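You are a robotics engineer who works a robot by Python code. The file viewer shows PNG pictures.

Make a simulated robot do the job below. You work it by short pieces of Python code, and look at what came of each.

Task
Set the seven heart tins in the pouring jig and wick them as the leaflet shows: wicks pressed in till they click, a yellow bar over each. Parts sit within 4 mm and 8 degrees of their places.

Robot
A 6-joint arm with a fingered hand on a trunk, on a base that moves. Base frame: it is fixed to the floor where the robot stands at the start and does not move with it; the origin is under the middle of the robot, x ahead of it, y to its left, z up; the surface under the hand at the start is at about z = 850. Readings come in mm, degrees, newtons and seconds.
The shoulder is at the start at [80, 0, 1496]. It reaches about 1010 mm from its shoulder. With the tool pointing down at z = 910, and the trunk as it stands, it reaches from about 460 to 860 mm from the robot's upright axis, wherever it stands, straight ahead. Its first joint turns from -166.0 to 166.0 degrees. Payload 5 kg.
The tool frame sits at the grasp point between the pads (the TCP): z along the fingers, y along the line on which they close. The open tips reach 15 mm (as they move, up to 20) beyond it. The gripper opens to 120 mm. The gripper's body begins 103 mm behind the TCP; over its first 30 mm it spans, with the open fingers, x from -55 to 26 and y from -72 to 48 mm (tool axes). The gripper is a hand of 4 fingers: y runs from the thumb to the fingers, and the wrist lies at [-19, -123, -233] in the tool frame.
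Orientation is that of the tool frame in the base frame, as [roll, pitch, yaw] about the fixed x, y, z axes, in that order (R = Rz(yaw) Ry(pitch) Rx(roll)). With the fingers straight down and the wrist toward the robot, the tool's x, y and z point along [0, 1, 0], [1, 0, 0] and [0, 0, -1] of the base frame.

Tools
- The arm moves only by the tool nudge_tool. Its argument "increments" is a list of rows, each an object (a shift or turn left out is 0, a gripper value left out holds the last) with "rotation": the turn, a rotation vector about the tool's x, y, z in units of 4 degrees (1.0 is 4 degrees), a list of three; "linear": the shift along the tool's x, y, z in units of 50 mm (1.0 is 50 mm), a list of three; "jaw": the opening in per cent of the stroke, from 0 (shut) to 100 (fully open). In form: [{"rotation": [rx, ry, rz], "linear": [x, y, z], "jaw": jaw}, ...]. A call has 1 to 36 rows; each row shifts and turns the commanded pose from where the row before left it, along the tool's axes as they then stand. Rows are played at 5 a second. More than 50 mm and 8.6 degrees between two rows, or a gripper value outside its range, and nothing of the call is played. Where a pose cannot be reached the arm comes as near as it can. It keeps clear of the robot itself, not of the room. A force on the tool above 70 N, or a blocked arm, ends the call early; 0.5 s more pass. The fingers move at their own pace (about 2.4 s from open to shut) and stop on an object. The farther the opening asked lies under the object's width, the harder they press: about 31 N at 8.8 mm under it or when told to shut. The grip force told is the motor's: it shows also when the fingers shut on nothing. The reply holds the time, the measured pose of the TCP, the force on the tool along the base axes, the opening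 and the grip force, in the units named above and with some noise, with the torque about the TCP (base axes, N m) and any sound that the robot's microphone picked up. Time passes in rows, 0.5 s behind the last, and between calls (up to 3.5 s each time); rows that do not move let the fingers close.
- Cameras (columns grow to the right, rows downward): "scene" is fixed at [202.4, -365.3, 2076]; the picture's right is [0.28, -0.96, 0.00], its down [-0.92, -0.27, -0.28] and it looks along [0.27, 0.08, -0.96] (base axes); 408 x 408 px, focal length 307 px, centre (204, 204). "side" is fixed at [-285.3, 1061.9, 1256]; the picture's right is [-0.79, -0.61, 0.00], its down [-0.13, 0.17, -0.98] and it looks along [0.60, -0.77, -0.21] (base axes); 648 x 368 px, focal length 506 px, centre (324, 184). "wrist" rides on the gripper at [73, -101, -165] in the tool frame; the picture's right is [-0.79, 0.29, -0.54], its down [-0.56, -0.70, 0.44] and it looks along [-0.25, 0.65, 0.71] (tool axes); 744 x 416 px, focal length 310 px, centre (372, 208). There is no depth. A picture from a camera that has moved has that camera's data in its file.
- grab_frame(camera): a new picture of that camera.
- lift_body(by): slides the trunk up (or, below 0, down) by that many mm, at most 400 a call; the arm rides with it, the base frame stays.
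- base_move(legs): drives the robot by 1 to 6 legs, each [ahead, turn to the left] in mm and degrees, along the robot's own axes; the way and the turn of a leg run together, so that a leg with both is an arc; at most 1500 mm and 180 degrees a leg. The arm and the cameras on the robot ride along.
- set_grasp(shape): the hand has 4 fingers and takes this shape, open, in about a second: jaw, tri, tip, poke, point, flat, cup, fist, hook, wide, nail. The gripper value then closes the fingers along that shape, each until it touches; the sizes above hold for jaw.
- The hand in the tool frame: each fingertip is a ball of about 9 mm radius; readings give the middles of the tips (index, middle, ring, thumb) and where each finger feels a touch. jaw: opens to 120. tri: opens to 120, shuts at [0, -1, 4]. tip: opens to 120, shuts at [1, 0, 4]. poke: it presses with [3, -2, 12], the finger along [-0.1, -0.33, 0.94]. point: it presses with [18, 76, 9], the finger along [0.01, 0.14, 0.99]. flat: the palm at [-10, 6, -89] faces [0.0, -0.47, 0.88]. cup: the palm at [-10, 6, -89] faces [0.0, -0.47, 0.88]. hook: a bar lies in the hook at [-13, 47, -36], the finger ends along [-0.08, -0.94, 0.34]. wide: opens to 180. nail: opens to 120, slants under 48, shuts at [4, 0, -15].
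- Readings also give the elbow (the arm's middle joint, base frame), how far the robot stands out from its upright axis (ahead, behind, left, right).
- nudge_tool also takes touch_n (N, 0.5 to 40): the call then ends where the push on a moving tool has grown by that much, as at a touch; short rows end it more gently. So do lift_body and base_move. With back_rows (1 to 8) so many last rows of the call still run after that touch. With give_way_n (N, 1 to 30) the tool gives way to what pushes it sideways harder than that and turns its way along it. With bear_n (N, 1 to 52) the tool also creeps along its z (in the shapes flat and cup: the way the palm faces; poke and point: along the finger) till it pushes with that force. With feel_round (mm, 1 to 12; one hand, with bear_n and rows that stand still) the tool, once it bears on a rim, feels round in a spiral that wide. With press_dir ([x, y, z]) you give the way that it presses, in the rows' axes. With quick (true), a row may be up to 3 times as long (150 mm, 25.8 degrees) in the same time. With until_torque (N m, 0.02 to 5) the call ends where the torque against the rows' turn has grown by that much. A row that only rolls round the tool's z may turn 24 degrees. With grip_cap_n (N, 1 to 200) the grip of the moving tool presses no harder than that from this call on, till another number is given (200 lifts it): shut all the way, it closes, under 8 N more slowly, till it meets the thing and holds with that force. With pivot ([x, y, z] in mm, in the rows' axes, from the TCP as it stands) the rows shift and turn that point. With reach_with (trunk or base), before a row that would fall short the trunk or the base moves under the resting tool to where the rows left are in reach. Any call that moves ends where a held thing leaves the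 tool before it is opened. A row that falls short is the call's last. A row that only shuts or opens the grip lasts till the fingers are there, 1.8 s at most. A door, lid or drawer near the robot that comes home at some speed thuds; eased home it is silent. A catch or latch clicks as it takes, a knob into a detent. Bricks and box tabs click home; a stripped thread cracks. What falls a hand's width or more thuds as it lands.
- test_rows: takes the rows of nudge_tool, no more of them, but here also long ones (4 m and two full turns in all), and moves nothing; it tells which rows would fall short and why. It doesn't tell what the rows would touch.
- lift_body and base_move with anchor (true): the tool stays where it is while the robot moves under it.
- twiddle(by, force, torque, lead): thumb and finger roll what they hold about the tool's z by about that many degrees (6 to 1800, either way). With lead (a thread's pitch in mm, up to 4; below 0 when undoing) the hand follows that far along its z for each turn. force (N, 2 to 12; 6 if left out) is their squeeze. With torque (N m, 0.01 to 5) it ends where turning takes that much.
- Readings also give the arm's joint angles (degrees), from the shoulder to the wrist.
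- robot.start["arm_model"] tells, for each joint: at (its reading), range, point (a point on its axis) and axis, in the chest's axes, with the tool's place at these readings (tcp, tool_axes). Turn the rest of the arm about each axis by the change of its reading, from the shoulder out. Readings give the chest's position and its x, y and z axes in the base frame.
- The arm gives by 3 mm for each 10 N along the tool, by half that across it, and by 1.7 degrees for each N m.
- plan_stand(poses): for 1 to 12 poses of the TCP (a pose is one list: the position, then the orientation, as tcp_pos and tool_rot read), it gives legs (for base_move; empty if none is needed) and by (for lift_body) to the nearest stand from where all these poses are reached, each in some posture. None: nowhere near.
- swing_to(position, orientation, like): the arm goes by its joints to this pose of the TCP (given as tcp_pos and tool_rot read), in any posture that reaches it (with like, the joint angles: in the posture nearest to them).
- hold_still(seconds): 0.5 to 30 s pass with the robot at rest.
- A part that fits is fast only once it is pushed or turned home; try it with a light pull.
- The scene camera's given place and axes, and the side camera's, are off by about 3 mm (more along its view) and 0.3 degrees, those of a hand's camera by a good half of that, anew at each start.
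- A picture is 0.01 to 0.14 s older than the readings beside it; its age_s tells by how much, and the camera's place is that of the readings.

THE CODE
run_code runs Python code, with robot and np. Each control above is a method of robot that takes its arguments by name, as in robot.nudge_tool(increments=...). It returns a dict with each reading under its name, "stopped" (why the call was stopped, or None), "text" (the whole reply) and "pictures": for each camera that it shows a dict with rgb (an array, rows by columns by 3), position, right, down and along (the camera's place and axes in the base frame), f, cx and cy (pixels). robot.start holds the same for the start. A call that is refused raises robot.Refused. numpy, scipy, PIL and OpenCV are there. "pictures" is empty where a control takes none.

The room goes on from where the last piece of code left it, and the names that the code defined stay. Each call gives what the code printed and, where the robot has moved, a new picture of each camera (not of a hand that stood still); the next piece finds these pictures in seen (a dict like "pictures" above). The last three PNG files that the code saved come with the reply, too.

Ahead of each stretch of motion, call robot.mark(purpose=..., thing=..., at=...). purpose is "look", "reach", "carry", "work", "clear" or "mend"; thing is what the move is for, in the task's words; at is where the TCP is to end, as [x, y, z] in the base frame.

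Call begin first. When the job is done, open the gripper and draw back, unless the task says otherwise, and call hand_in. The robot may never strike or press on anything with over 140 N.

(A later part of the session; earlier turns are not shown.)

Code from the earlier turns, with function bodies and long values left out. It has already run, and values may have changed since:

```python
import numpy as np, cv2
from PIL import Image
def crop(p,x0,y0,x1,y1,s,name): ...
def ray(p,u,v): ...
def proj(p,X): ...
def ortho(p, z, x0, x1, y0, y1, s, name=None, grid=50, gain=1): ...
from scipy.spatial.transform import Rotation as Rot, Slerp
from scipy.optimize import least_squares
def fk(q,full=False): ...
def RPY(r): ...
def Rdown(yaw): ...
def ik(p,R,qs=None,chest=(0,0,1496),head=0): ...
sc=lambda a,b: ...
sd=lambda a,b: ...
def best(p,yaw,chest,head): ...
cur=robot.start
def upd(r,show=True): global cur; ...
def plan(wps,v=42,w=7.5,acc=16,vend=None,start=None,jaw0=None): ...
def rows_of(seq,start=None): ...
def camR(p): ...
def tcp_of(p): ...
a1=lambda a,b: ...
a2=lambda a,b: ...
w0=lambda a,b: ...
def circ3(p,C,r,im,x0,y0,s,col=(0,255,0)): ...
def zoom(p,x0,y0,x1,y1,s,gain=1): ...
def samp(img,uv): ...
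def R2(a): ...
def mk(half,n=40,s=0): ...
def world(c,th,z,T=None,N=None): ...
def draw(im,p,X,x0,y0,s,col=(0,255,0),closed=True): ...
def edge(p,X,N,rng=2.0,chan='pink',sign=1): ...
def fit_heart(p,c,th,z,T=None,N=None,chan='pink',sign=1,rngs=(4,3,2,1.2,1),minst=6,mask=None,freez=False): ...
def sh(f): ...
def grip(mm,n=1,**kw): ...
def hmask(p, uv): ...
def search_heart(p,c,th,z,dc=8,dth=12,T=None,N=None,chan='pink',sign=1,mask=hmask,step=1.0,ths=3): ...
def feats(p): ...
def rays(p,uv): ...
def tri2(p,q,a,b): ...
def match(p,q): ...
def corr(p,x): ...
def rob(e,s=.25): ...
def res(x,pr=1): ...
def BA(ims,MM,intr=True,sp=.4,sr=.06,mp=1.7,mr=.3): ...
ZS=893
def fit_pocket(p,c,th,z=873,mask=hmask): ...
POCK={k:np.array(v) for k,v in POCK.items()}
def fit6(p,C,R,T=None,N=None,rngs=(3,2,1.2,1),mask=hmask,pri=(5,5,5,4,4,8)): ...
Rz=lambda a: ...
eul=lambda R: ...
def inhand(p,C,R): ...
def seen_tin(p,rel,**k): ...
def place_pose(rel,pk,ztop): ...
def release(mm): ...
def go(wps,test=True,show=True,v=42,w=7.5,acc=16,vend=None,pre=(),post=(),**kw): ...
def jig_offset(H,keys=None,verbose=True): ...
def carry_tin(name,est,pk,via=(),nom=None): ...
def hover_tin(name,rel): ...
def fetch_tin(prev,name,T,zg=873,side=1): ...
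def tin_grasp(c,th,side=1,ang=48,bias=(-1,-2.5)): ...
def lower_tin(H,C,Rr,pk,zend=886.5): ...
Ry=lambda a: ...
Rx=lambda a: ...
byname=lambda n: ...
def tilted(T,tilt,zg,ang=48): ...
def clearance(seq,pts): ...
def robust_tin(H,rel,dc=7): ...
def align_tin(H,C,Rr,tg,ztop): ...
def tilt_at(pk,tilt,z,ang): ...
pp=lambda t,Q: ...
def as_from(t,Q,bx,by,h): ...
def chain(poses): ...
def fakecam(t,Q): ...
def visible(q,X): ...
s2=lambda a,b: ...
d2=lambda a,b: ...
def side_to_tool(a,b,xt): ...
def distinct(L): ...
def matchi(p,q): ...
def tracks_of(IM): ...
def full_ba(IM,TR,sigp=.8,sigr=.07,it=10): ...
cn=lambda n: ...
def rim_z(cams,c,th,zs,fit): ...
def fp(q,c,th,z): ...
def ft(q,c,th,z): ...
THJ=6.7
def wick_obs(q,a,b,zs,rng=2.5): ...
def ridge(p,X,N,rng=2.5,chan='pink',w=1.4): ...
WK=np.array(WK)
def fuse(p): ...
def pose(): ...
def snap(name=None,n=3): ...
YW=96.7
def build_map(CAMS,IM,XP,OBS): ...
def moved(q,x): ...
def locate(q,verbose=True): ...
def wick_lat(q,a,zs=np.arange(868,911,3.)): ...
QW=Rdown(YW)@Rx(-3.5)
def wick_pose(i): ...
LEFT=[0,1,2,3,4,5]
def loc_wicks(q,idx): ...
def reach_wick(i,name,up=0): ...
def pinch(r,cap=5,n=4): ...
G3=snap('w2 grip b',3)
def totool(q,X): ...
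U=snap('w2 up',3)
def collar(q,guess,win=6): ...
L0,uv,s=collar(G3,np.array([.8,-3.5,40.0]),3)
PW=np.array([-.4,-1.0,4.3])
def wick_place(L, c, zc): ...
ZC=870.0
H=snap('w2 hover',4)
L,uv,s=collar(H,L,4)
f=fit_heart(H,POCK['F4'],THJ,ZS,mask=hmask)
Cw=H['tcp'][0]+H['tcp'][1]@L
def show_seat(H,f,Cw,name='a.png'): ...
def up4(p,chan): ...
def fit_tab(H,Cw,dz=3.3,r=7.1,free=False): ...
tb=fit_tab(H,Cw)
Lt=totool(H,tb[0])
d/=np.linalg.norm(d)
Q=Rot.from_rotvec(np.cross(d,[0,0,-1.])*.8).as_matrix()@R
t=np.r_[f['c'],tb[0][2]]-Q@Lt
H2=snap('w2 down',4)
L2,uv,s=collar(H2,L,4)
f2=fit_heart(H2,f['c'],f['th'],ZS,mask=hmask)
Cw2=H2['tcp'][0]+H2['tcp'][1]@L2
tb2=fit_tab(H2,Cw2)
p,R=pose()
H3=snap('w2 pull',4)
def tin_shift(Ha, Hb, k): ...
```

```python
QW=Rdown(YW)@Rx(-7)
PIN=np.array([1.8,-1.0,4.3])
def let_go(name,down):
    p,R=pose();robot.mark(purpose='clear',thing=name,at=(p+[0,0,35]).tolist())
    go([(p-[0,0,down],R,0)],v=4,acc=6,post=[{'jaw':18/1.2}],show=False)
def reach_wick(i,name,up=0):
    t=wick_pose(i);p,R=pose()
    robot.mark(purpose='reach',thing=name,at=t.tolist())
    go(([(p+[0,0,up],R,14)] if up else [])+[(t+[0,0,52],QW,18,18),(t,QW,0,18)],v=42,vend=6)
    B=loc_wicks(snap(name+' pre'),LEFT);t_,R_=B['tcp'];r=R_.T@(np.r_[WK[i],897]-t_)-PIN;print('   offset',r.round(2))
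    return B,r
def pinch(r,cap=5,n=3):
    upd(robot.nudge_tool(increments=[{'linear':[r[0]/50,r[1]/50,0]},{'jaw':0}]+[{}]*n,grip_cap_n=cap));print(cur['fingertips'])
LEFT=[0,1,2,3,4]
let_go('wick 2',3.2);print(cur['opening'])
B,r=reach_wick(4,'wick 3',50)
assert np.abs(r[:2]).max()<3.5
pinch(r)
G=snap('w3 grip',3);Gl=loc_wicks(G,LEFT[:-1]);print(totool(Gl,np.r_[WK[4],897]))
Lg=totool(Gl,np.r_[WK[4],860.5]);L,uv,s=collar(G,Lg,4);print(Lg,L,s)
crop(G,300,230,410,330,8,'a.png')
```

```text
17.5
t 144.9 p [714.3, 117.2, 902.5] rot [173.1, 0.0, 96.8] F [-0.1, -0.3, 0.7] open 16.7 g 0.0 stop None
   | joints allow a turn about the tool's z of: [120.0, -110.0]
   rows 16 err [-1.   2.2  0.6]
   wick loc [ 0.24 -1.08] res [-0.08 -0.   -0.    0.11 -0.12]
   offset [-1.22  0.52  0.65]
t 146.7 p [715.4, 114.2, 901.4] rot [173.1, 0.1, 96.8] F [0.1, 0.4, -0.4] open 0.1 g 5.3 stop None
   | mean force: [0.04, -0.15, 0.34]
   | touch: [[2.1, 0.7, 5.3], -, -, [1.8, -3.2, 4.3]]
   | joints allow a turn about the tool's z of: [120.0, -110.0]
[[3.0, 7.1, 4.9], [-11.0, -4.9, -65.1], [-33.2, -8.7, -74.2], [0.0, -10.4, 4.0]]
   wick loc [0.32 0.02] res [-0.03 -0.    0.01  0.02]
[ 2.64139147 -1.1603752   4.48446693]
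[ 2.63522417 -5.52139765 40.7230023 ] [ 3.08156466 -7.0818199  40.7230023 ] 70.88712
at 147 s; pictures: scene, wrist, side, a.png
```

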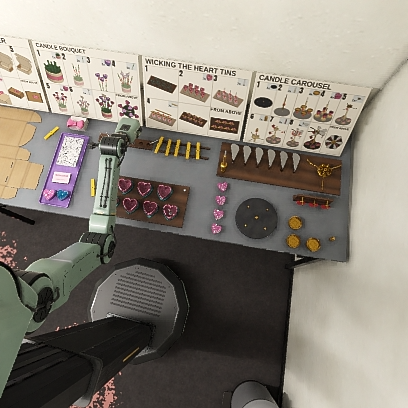

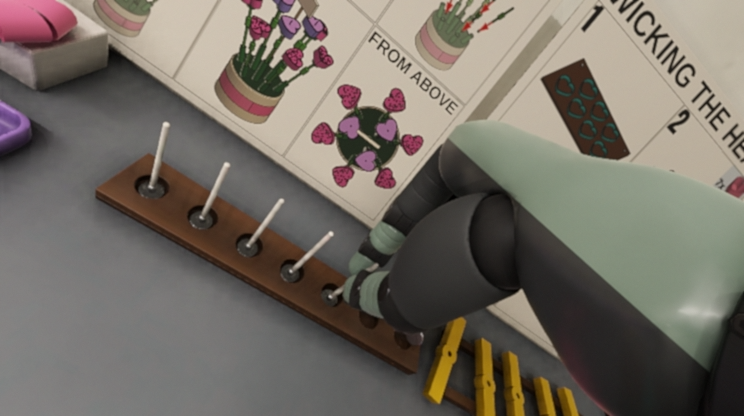

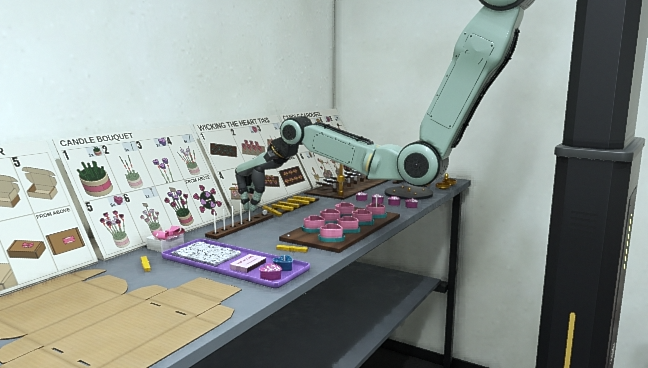

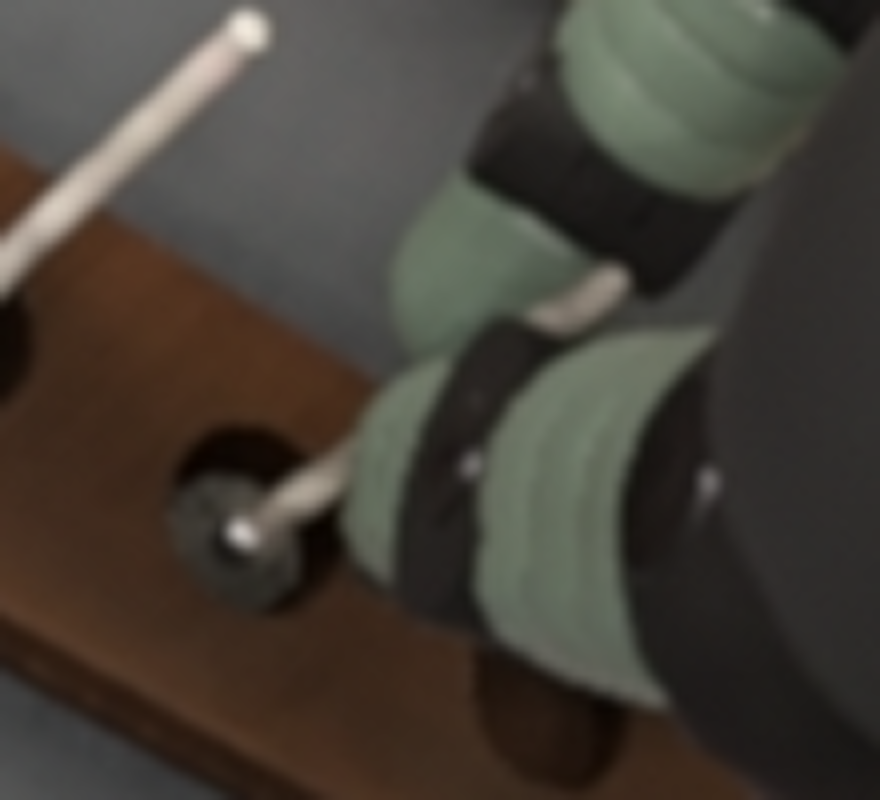

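```python
def touch_mid():
    for l in cur['text'].split('\n'):
        if l.startswith('touch:'):
            v=eval(l[6:].replace(' -,',' None,').replace('[-,','[None,').replace(' -]',' None]'));v=[x for x in v if x is not None]
            return np.mean(v,0),len(v)
    return None,0
def carry_wick(name,L,PW,pk,via=()):
    d=QW@(L-PW);d/=np.linalg.norm(d);Q=Rot.from_rotvec(np.cross(d,[0,0,-1.])).as_matrix()@QW
    t=np.r_[POCK[pk],880]-Q@L;p,R=pose()
    robot.mark(purpose='carry',thing=name,at=(t-[0,0,9]).tolist())
    go([(p+[0,0,58],R,26)]+list(via)+[(t+[0,0,34],Q,16),(t,Q,0)],v=40,acc=10,vend=5)
    return look_wick(name+' hover',L,pk)
def look_wick(name,L,pk):
    H=snap(name,4);L,uv,s=collar(H,L,5);f=fit_heart(H,POCK[pk],THJ,ZS,mask=hmask);Cw=H['tcp'][0]+H['tcp'][1]@L;tb=fit_tab(H,Cw)
    print('   tin',sh(f),'| collar',L.round(1),round(s),(Cw[:2]-f['c']).round(1),'tab',(tb[0]-np.r_[f['c'],0]).round(1),tb[2],round(tb[3],2))
    ok=f['n']>30 and s>25 and tb[2]>=12 and np.linalg.norm(tb[0][:2]-Cw[:2])<2.2
    return H,L,f,tb,ok
def press_wick(name,H,f,tb,PW):
    Lt=totool(H,tb[0]);p,R=H['tcp'];d=R@(Lt-PW);d/=np.linalg.norm(d);print('   lean',np.degrees(d[:2]).round(1))
    Q=Rot.from_rotvec(np.cross(d,[0,0,-1.])*.8).as_matrix()@R;t=np.r_[f['c'],tb[0][2]]-Q@Lt;dz=tb[0][2]-864
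    robot.mark(purpose='work',thing=name,at=(t-[0,0,dz-4]).tolist())
    go([(t+[0,0,-2],Q,1.5),(t-[0,0,dz],Q,0)],v=3.5,w=2.5,acc=3.5,touch_n=3)
    return 'snap' in cur['text'] or 'click' in cur['text']
def pull_check(name):
    Ha=snap(name+' down',2);p,R=pose();robot.mark(purpose='work',thing=name,at=(p+[0,0,3]).tolist())
    go([(p+[0,0,3.2],R,0)],v=4,acc=6,show=False);Hb=snap(name+' pull',2);s=tin_shift(Ha,Hb,None);print('   pull: tin, pocket shift',s)
    Image.fromarray(np.hstack([zoom(Ha,285,235,385,350,7,1.5),zoom(Hb,285,235,385,350,7,1.5)])).save('b.png')
    return s
PW=np.array([2.0,-1.3,4.6]);LEFT=[0,1,2,3]
H,L,f,tb,ok=carry_wick('wick 3',L,PW,'F3');show_seat(H,f,tb[0]+[0,0,3])
if ok and press_wick('wick 3',H,f,tb,PW): pull_check('wick 3')
```

```text
TEST: would fall short: row 12, 13, 14, 15 (row 12: the arm would meet the robot's body; short by 4.0 mm and 0.0 degrees; the last pose is in reach with the trunk moved by -100.0 mm; with reach_with the robot looks for a place from which the rows are in reach)
fingertips at the last pose, as now bent (base frame): [[457.0, -55.0, 918.0], [436.0, -69.0, 985.0], [434.0, -91.0, 994.0], [440.0, -60.0, 916.0]]
Traceback (most recent call last):
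  File "code73", line 31, in <module>
    H,L,f,tb,ok=carry_wick('wick 3',L,PW,'F3');show_seat(H,f,tb[0]+[0,0,3])
                ~~~~~~~~~~^^^^^^^^^^^^^^^^^^^^
  File "code73", line 12, in carry_wick
    go([(p+[0,0,58],R,26)]+list(via)+[(t+[0,0,34],Q,16),(t,Q,0)],v=40,acc=10,vend=5)
    ~~^^^^^^^^^^^^^^^^^^^^^^^^^^^^^^^^^^^^^^^^^^^^^^^^^^^^^^^^^^^^^^^^^^^^^^^^^^^^^^
  File "code27", line 11, in go
    print('TEST:',t['text']);raise RuntimeError('not in reach')
                             ^^^^^^^^^^^^^^^^^^^^^^^^^^^^^^^^^^
RuntimeError: not in reach
at 147 s; pictures: scene, wrist, side
```

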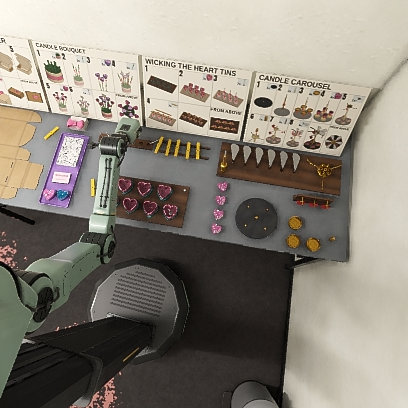

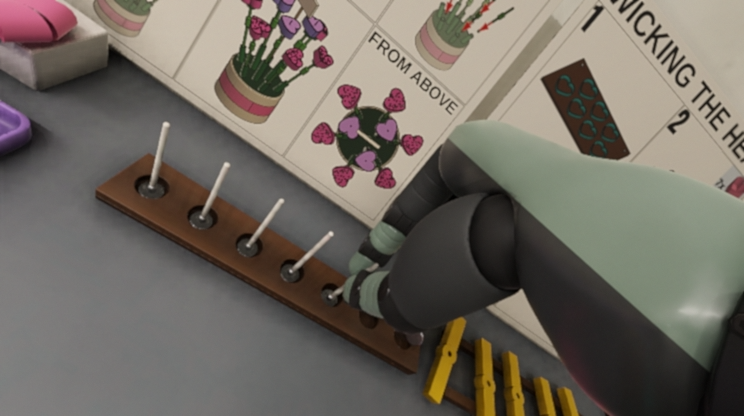

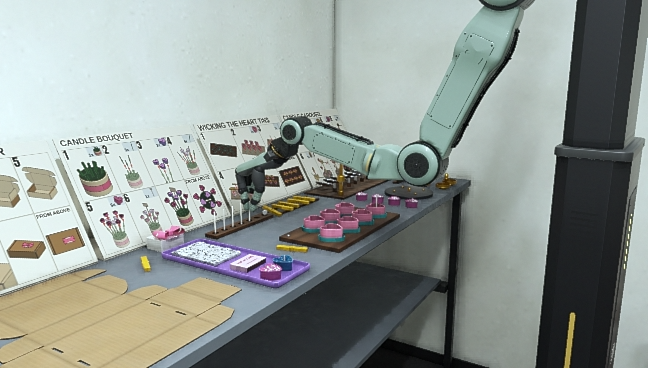

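```python
def reach_ok(wps,**k): return 'every row is in reach' in robot.test_rows(increments=rows_of(plan(wps,**k)))['text']
def wick_path(L,PW,pk,yaw):
    Q0=Rz(yaw-YW)@QW;d=Q0@(L-PW);d/=np.linalg.norm(d);Q=Rot.from_rotvec(np.cross(d,[0,0,-1.])).as_matrix()@Q0
    t=np.r_[POCK[pk],880]-Q@L;p,R=pose()
    return [(p+[0,0,58],R,26),(t+[0,0,34],Q,16),(t,Q,0)]
for pk in ('F3','F2','F1'):
    print(pk,[(y,reach_ok(wick_path(L,PW,pk,y)+[(wick_path(L,PW,pk,y)[-1][0]+[-6,0,-12],wick_path(L,PW,pk,y)[-1][1]@Rx(-2),0)])) for y in (110,120,130,140,150)])
```

```text
F3 [(110, False), (120, True), (130, True), (140, True), (150, True)]
F2 [(110, False), (120, False), (130, False), (140, True), (150, True)]
F1 [(110, False), (120, False), (130, False), (140, False), (150, True)]
at 147 s; pictures: scene, wrist, side
```

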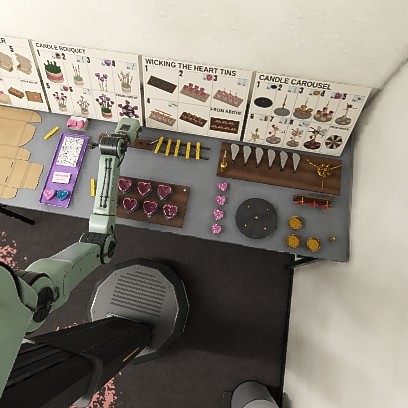

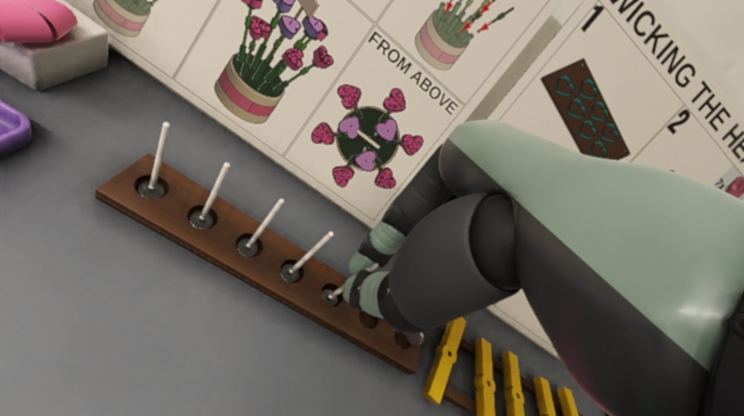

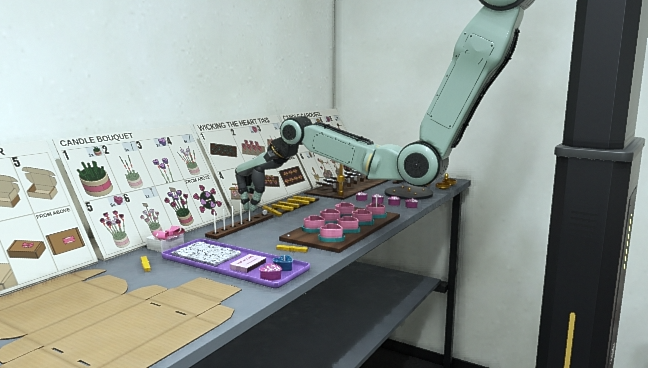

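```python
def carry_wick(name,L,PW,pk,yaw):
    wps=wick_path(L,PW,pk,yaw)
    robot.mark(purpose='carry',thing=name,at=(wps[-1][0]-[0,0,9]).tolist())
    go(wps,v=40,acc=10,vend=5)
    return look_wick(name+' hover',L,pk)
H,L,f,tb,ok=carry_wick('wick 3',L,PW,'F3',127);show_seat(H,f,tb[0]+[0,0,3])
if ok and press_wick('wick 3',H,f,tb,PW): pull_check('wick 3')
```

```text
t 150.2 p [450.0, -59.0, 921.9] rot [170.8, 1.5, 126.9] F [0.3, -0.1, -0.7] open 0.1 g 5.5 stop None
   | touch: [[2.3, 0.3, 4.7], -, -, [2.6, -2.9, 3.7]]
   | joints allow a turn about the tool's z of: [20.0, -40.0]
   rows 16 err [ 0.1 -0.4  0.1]
   tin c [447.49 -56.86] th 3.94 z 893.0 n 43 rms 0.16 | collar [ 3.4 -5.3 40.7] 66 [2.3 1.2] tab [  2.7   0.2 877.1] 25 0.22
   lean [2.5 0.8]
t 152.0 p [450.0, -57.7, 910.1] rot [172.5, 1.0, 127.1] F [-0.1, -0.3, 1.9] open 0.1 g 4.8 stop stopped in row 5: the force on the tool changed by as much as was asked; the commanded pose now lies on the row's line, as far along as the tool got
   | touch: [[2.0, 1.2, 4.7], -, -, [2.3, -2.1, 3.9]]
   | joints allow a turn about the tool's z of: [20.0, -40.0]
   | heard: snap
   | stopped in row 5: the force on the tool changed by as much as was asked; the commanded pose now lies on the row's line, as far along as the tool got
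   rows 5 err [0.7 0.4 2.6]
   pull: tin, pocket shift [(np.float64(-0.75), np.float64(0.5), 0.99), (np.float64(-2.25), np.float64(2.0), 0.91)]
at 153 s; pictures: scene, wrist, side, a.png, b.png
```

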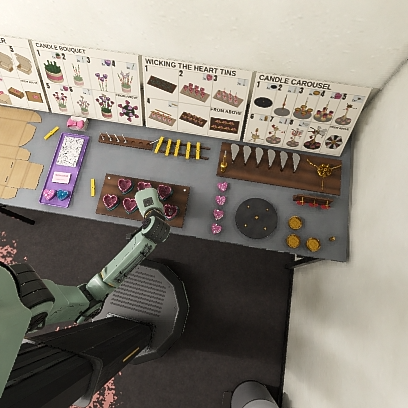

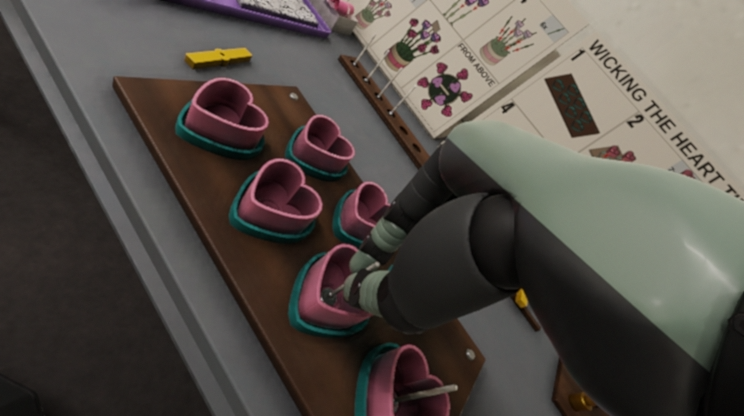

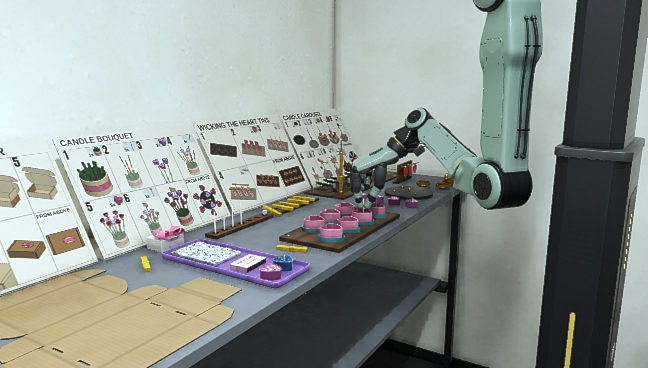

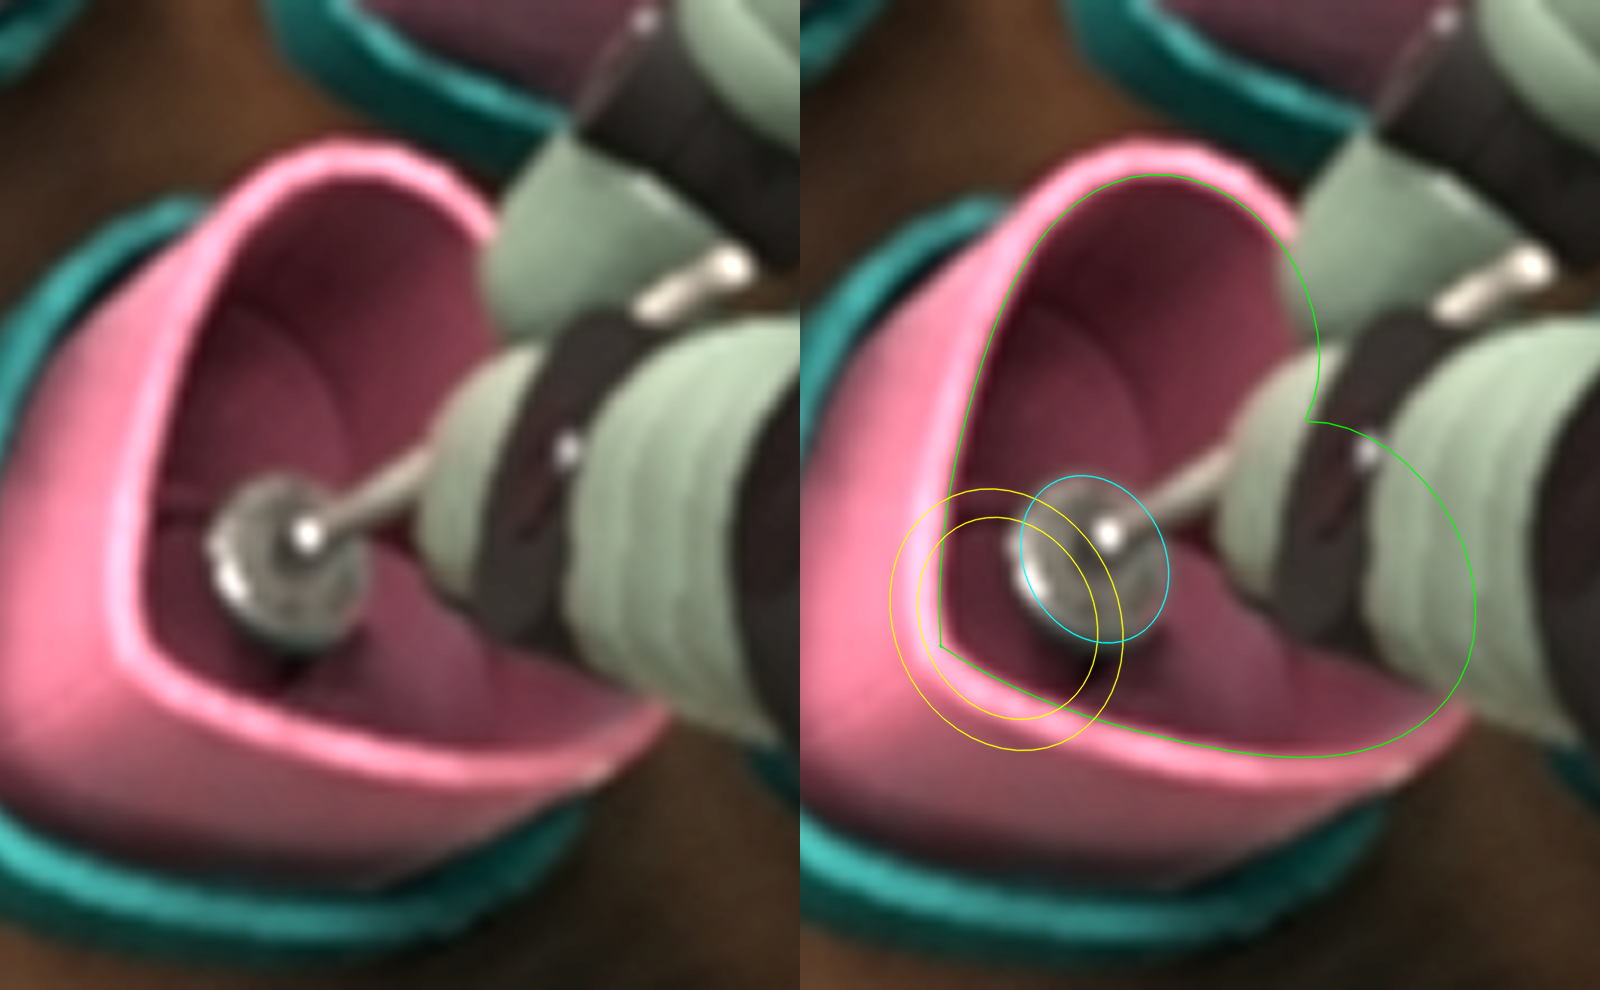

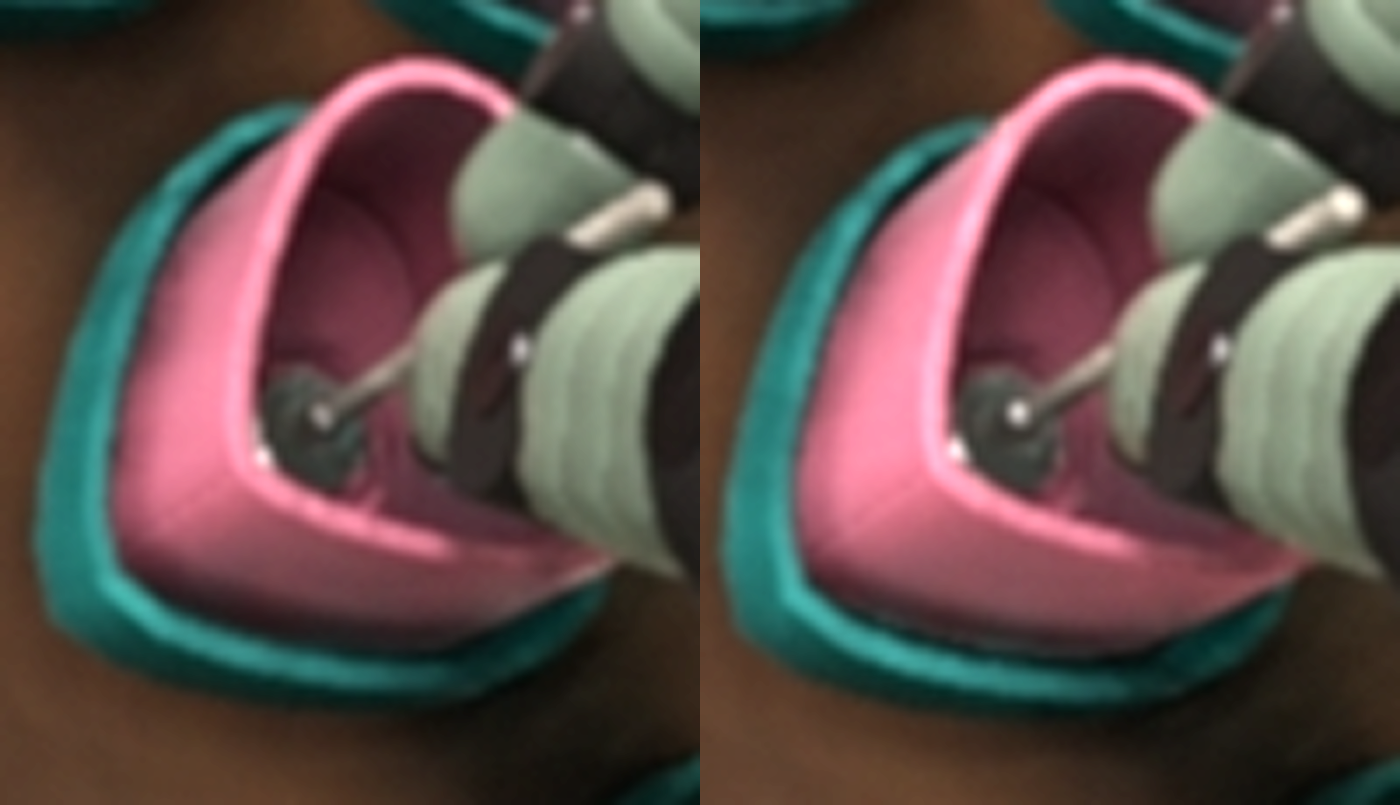

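```python
def do_wick(prev,name,i,pk,yaw):
    global LEFT
    let_go(prev,3.0)
    B,r=reach_wick(i,name,50)
    assert np.abs(r[:2]).max()<3.5
    pinch(r-[0.2,0,0]);tm,nt=touch_mid()
    assert nt==2 and cur['grasp_force']>2,'no pinch'
    LEFT=[j for j in LEFT if j!=i]
    G=snap(name+' grip',3);Gl=loc_wicks(G,LEFT) if LEFT else G
    Lg=totool(Gl,np.r_[WK[i],860.5]);L,uv,s=collar(G,Lg,4);print('   collar',Lg.round(1),L.round(1),round(s),'touch',tm)
    assert s>25
    PW=(tm+np.array([2.0,-1.3,4.6]))/2
    H,L,f,tb,ok=carry_wick(name,L,PW,pk,yaw);show_seat(H,f,tb[0]+[0,0,3])
    globals().update(H=H,L=L,f=f,tb=tb,PW=PW)
    if ok and press_wick(name,H,f,tb,PW): return pull_check(name)
    print('NOT DONE')
do_wick('wick 3','wick 4',3,'F2',144)
```

```text
t 158.3 p [710.5, 148.3, 898.8] rot [173.3, 0.4, 96.7] F [0.2, 1.2, -0.2] open 19.4 g 0.1 stop None
   | joints allow a turn about the tool's z of: [110.0, -110.0]
   rows 15 err [-1.5 -0.2 -2.2]
   wick loc [-0.14 -0.56] res [-0.03  0.05 -0.03 -0.03]
   offset [ 0.62  2.01 -2.02]
t 160.3 p [711.4, 149.3, 899.6] rot [173.3, 0.4, 96.7] F [1.1, 0.3, -0.1] open 0.1 g 5.5 stop None
   | mean force: [-0.05, 0.11, 0.75]
   | touch: [[1.0, 0.0, 5.2], -, -, [-1.0, -1.8, 4.1]]
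   | joints allow a turn about the tool's z of: [110.0, -110.0]
[[3.6, 7.1, 4.6], [-11.1, -4.1, -64.5], [-33.3, -7.7, -73.6], [0.6, -10.3, 4.3]]
   wick loc [ 0.41 -0.4 ] res [-0.09  0.03  0.02]
   collar [ 1.7 -5.3 39. ] [ 2.1 -5.3 39. ] 72 touch [ 0.   -0.9   4.65]
t 163.8 p [441.3, 23.8, 920.3] rot [172.9, 1.8, 144.0] F [-0.2, -0.1, 0.8] open 0.1 g 4.9 stop None
   | touch: [[0.3, 0.2, 4.8], -, -, [-0.9, -2.9, 3.5]]
   | joints allow a turn about the tool's z of: [20.0, -30.0]
   rows 16 err [ 2.2 -0.   0.6]
   tin c [439.04  24.54] th 7.74 z 893.0 n 43 rms 0.11 | collar [ 1.1 -5.  39. ] 59 [ 2.9 -0.2] tab [  3.1  -1.2 877.4] 30 0.24
   lean [ 1.6 -1.8]
t 165.5 p [438.5, 23.7, 909.4] rot [172.5, -0.1, 144.0] F [-0.1, -0.1, 2.2] open 0.1 g 4.8 stop stopped in row 5: the force on the tool changed by as much as was asked; the commanded pose now lies on the row's line, as far along as the tool got
   | touch: [[0.2, 1.3, 4.4], -, -, [0.5, -2.2, 3.6]]
   | joints allow a turn about the tool's z of: [20.0, -30.0]
   | heard: snap
   | stopped in row 5: the force on the tool changed by as much as was asked; the commanded pose now lies on the row's line, as far along as the tool got
   rows 5 err [-1.3 -0.4  3.2]
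   pull: tin, pocket shift [(np.float64(-0.25), np.float64(0.75), 0.99), (np.float64(-0.75), np.float64(0.75), 0.98)]
at 166 s; pictures: scene, wrist, side, a.png, b.png
```

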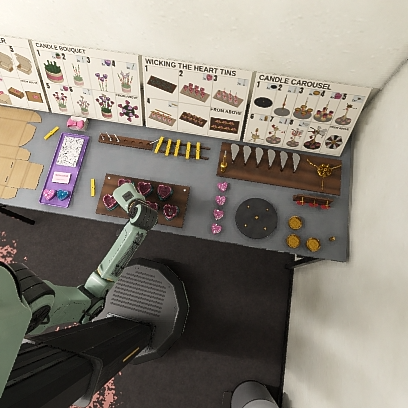

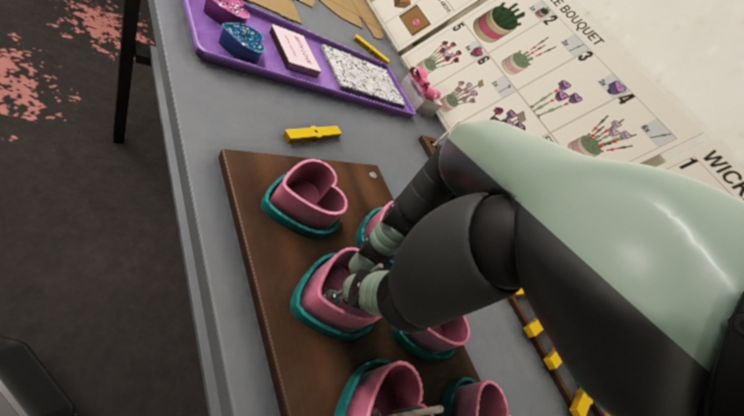

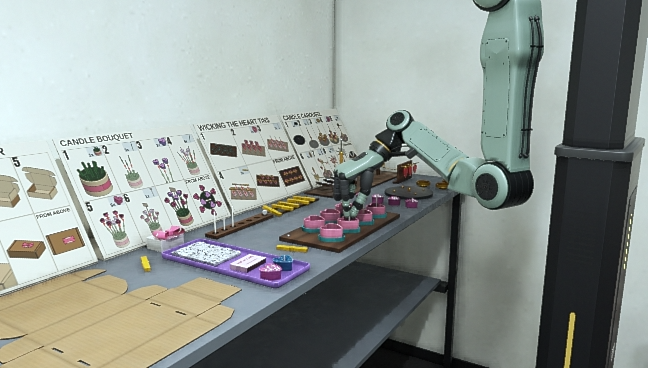

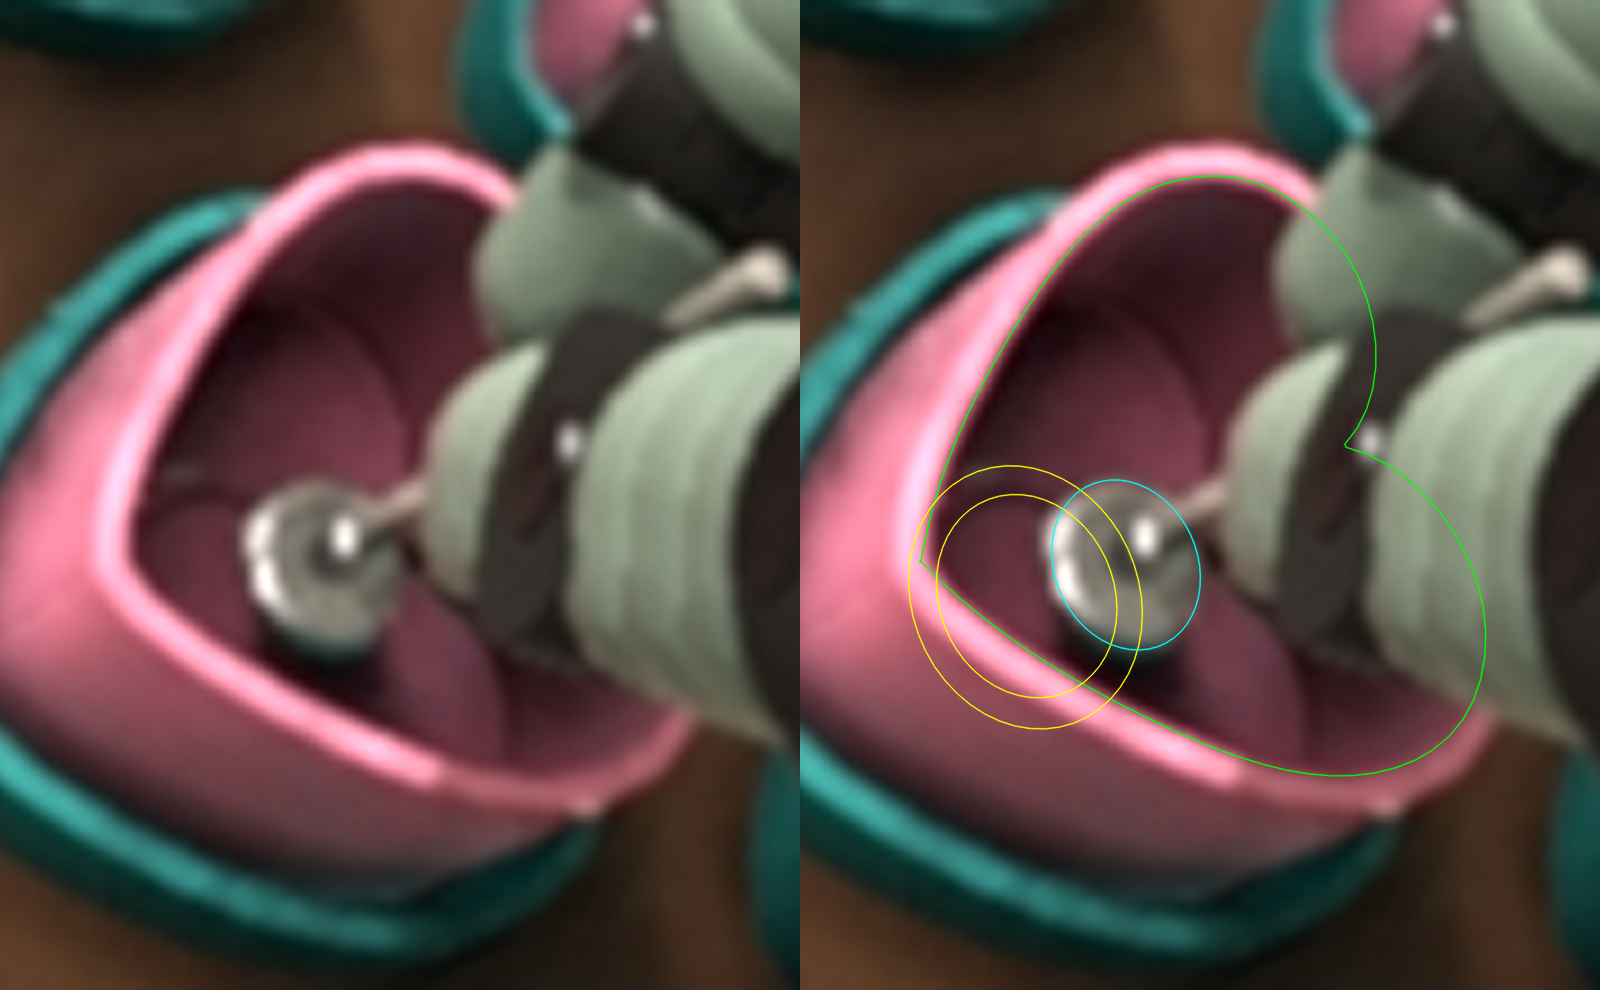

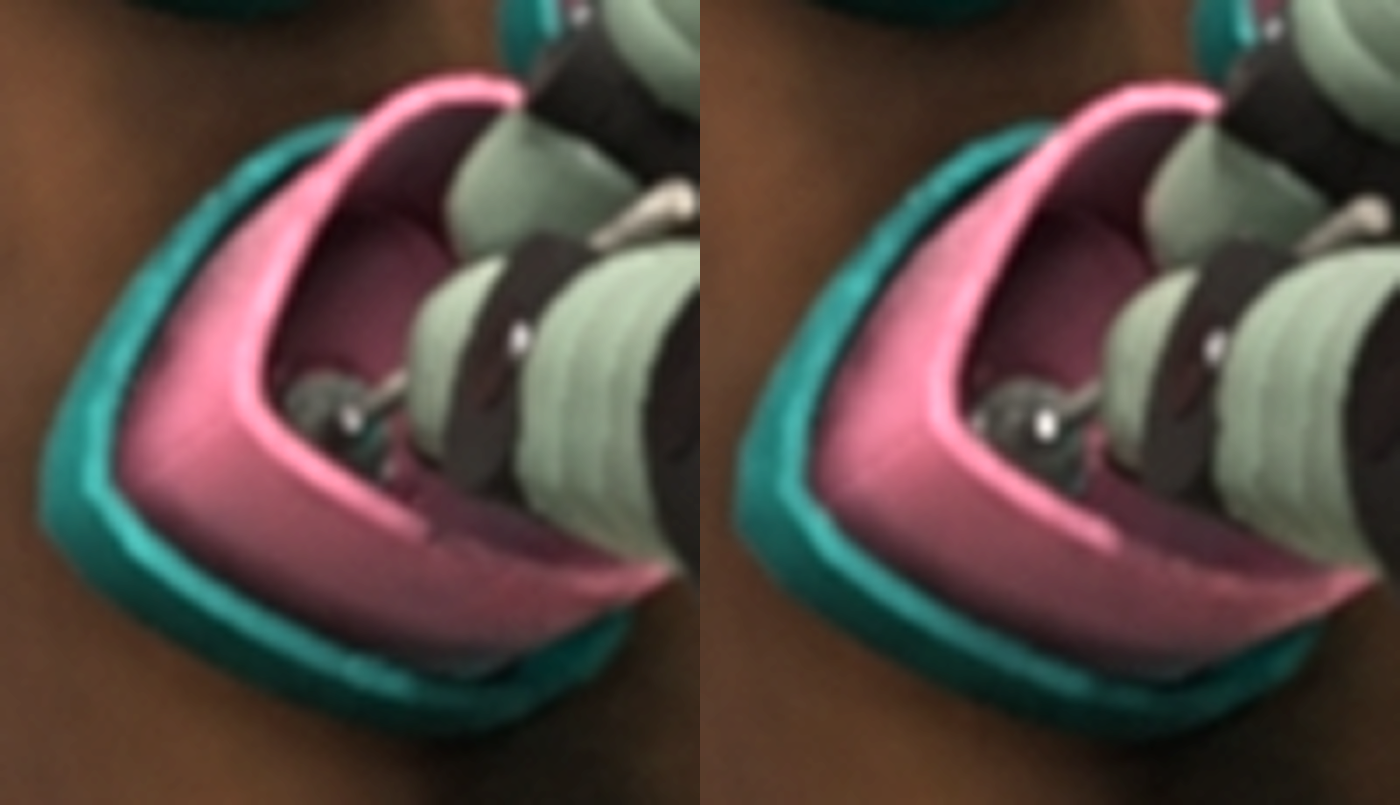

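```python
s=pull_check('wick 4b')
```

```text
pull: tin, pocket shift [(np.float64(-0.5), np.float64(0.0), 0.98), (np.float64(-3.0), np.float64(1.0), 0.94)]
at 167 s; pictures: scene, wrist, side, b.png
```

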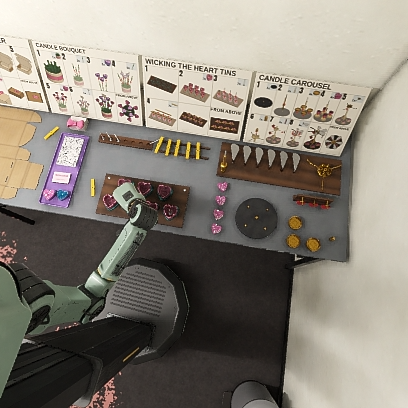

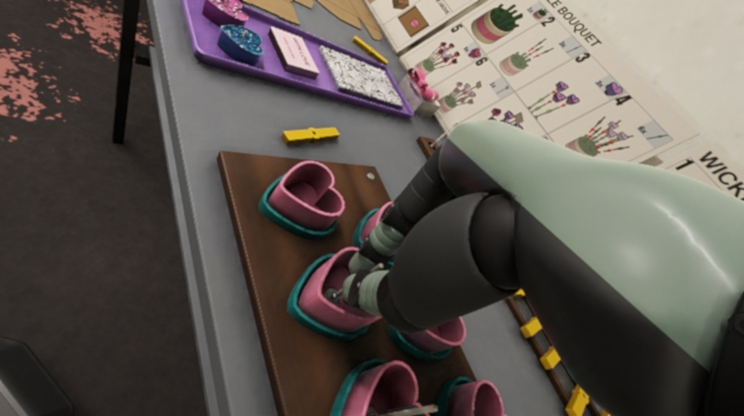

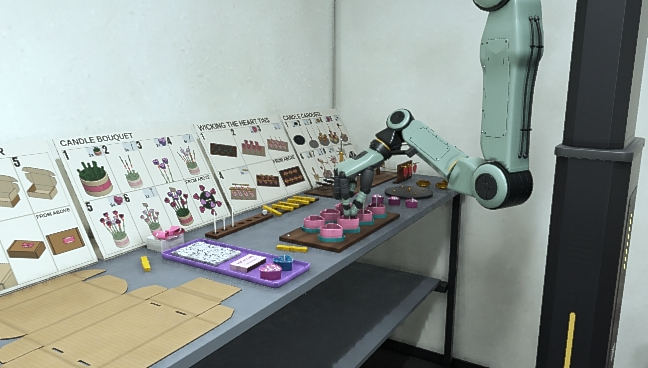

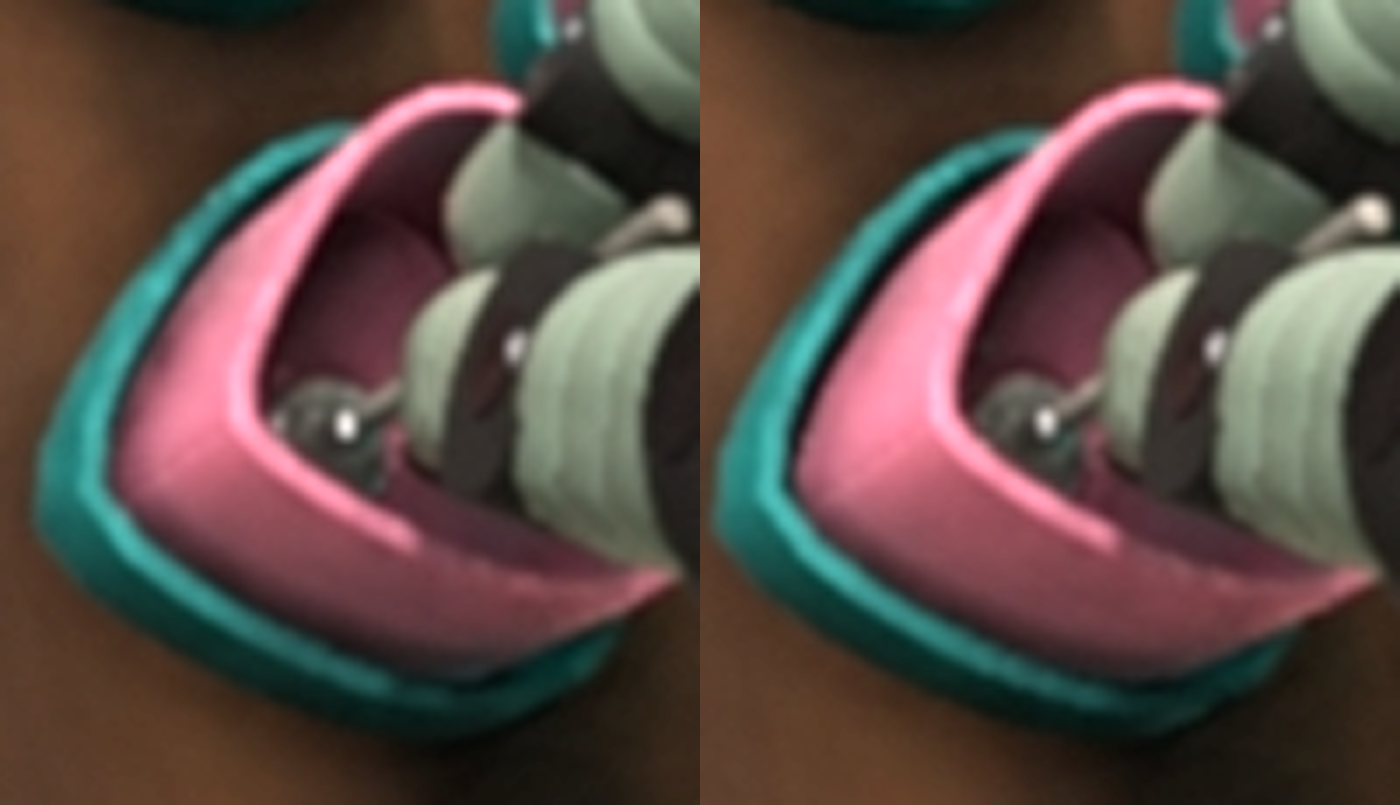

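```python
def pull_check(name):
    Ha=snap(name+' down',2);p,R=pose();robot.mark(purpose='work',thing=name,at=(p+[0,0,5]).tolist())
    go([(p+[0,0,4.8],R,0)],v=5,acc=7,show=False);Hb=snap(name+' pull',2);s=tin_shift(Ha,Hb,None);print('   pull: tin, pocket shift',np.array(s).tolist())
    Image.fromarray(np.hstack([zoom(Ha,285,235,385,350,7,1.5),zoom(Hb,285,235,385,350,7,1.5)])).save('b.png')
    return s
def do_wick(prev,name,i,pk,yaw,down=3.8):
    global LEFT
    let_go(prev,down)
    B,r=reach_wick(i,name,50)
    assert np.abs(r[:2]).max()<3.5
    pinch(r-[0.7,0,0]);tm,nt=touch_mid()
    assert nt==2 and cur['grasp_force']>2,'no pinch'
    LEFT=[j for j in LEFT if j!=i]
    G=snap(name+' grip',3);Gl=loc_wicks(G,LEFT) if LEFT else G
    Lg=totool(Gl,np.r_[WK[i],860.5]);L,uv,s=collar(G,Lg,4);print('   collar',Lg.round(1),L.round(1),round(s),'touch',tm)
    assert s>25
    PW=(2*tm+np.array([1.5,-1.3,4.6]))/3
    H,L,f,tb,ok=carry_wick(name,L,PW,pk,yaw);show_seat(H,f,tb[0]+[0,0,3])
    globals().update(H=H,L=L,f=f,tb=tb,PW=PW)
    if ok and press_wick(name,H,f,tb,PW): return pull_check(name)
    print('NOT DONE')
do_wick('wick 4','wick 5',2,'F1',154,4.2)
```

```text
t 172.2 p [708.3, 182.5, 900.0] rot [173.1, 0.1, 96.8] F [0.4, 0.7, 0.1] open 19.6 g 0.0 stop None
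   | joints allow a turn about the tool's z of: [110.0, -110.0]
   rows 15 err [-0.3  0.2 -1.6]
   wick loc [-0.01 -0.07] res [-0.03  0.07 -0.04]
   offset [-0.21  0.53 -1.56]
t 174.3 p [708.4, 182.4, 900.0] rot [173.1, 0.1, 96.8] F [-0.1, -0.8, 0.0] open 0.2 g 3.5 stop None
   | mean force: [-0.17, 0.41, 0.28]
   | touch: [[-0.4, -0.8, 4.5], -, -, [-0.9, -3.1, 4.0]]
   | joints allow a turn about the tool's z of: [110.0, -110.0]
[[2.8, 5.6, 5.5], [-11.1, -4.2, -64.5], [-33.6, -7.5, -72.9], [0.0, -10.6, 4.7]]
   wick loc [ 0.11 -0.15] res [-0.04  0.03]
   collar [ 1.8 -5.  39. ] [ 2.  -5.4 39. ] 66 touch [-0.65 -1.95  4.25]
t 178.0 p [429.6, 108.8, 919.9] rot [173.9, 3.2, 153.8] F [-0.1, -1.0, -0.7] open 0.2 g 5.0 stop None
   | joints allow a turn about the tool's z of: [20.0, -40.0]
   rows 16 err [-0.2  1.4  0.3]
   tin c [429.93 107.99] th 7.78 z 893.0 n 38 rms 0.15 | collar [ 1.3 -8.2 39. ] 27 [-1.5 -3.3] tab [  0.2  -5.1 876.7] 17 0.11
NOT DONE
at 178 s; pictures: scene, wrist, side, a.png
```

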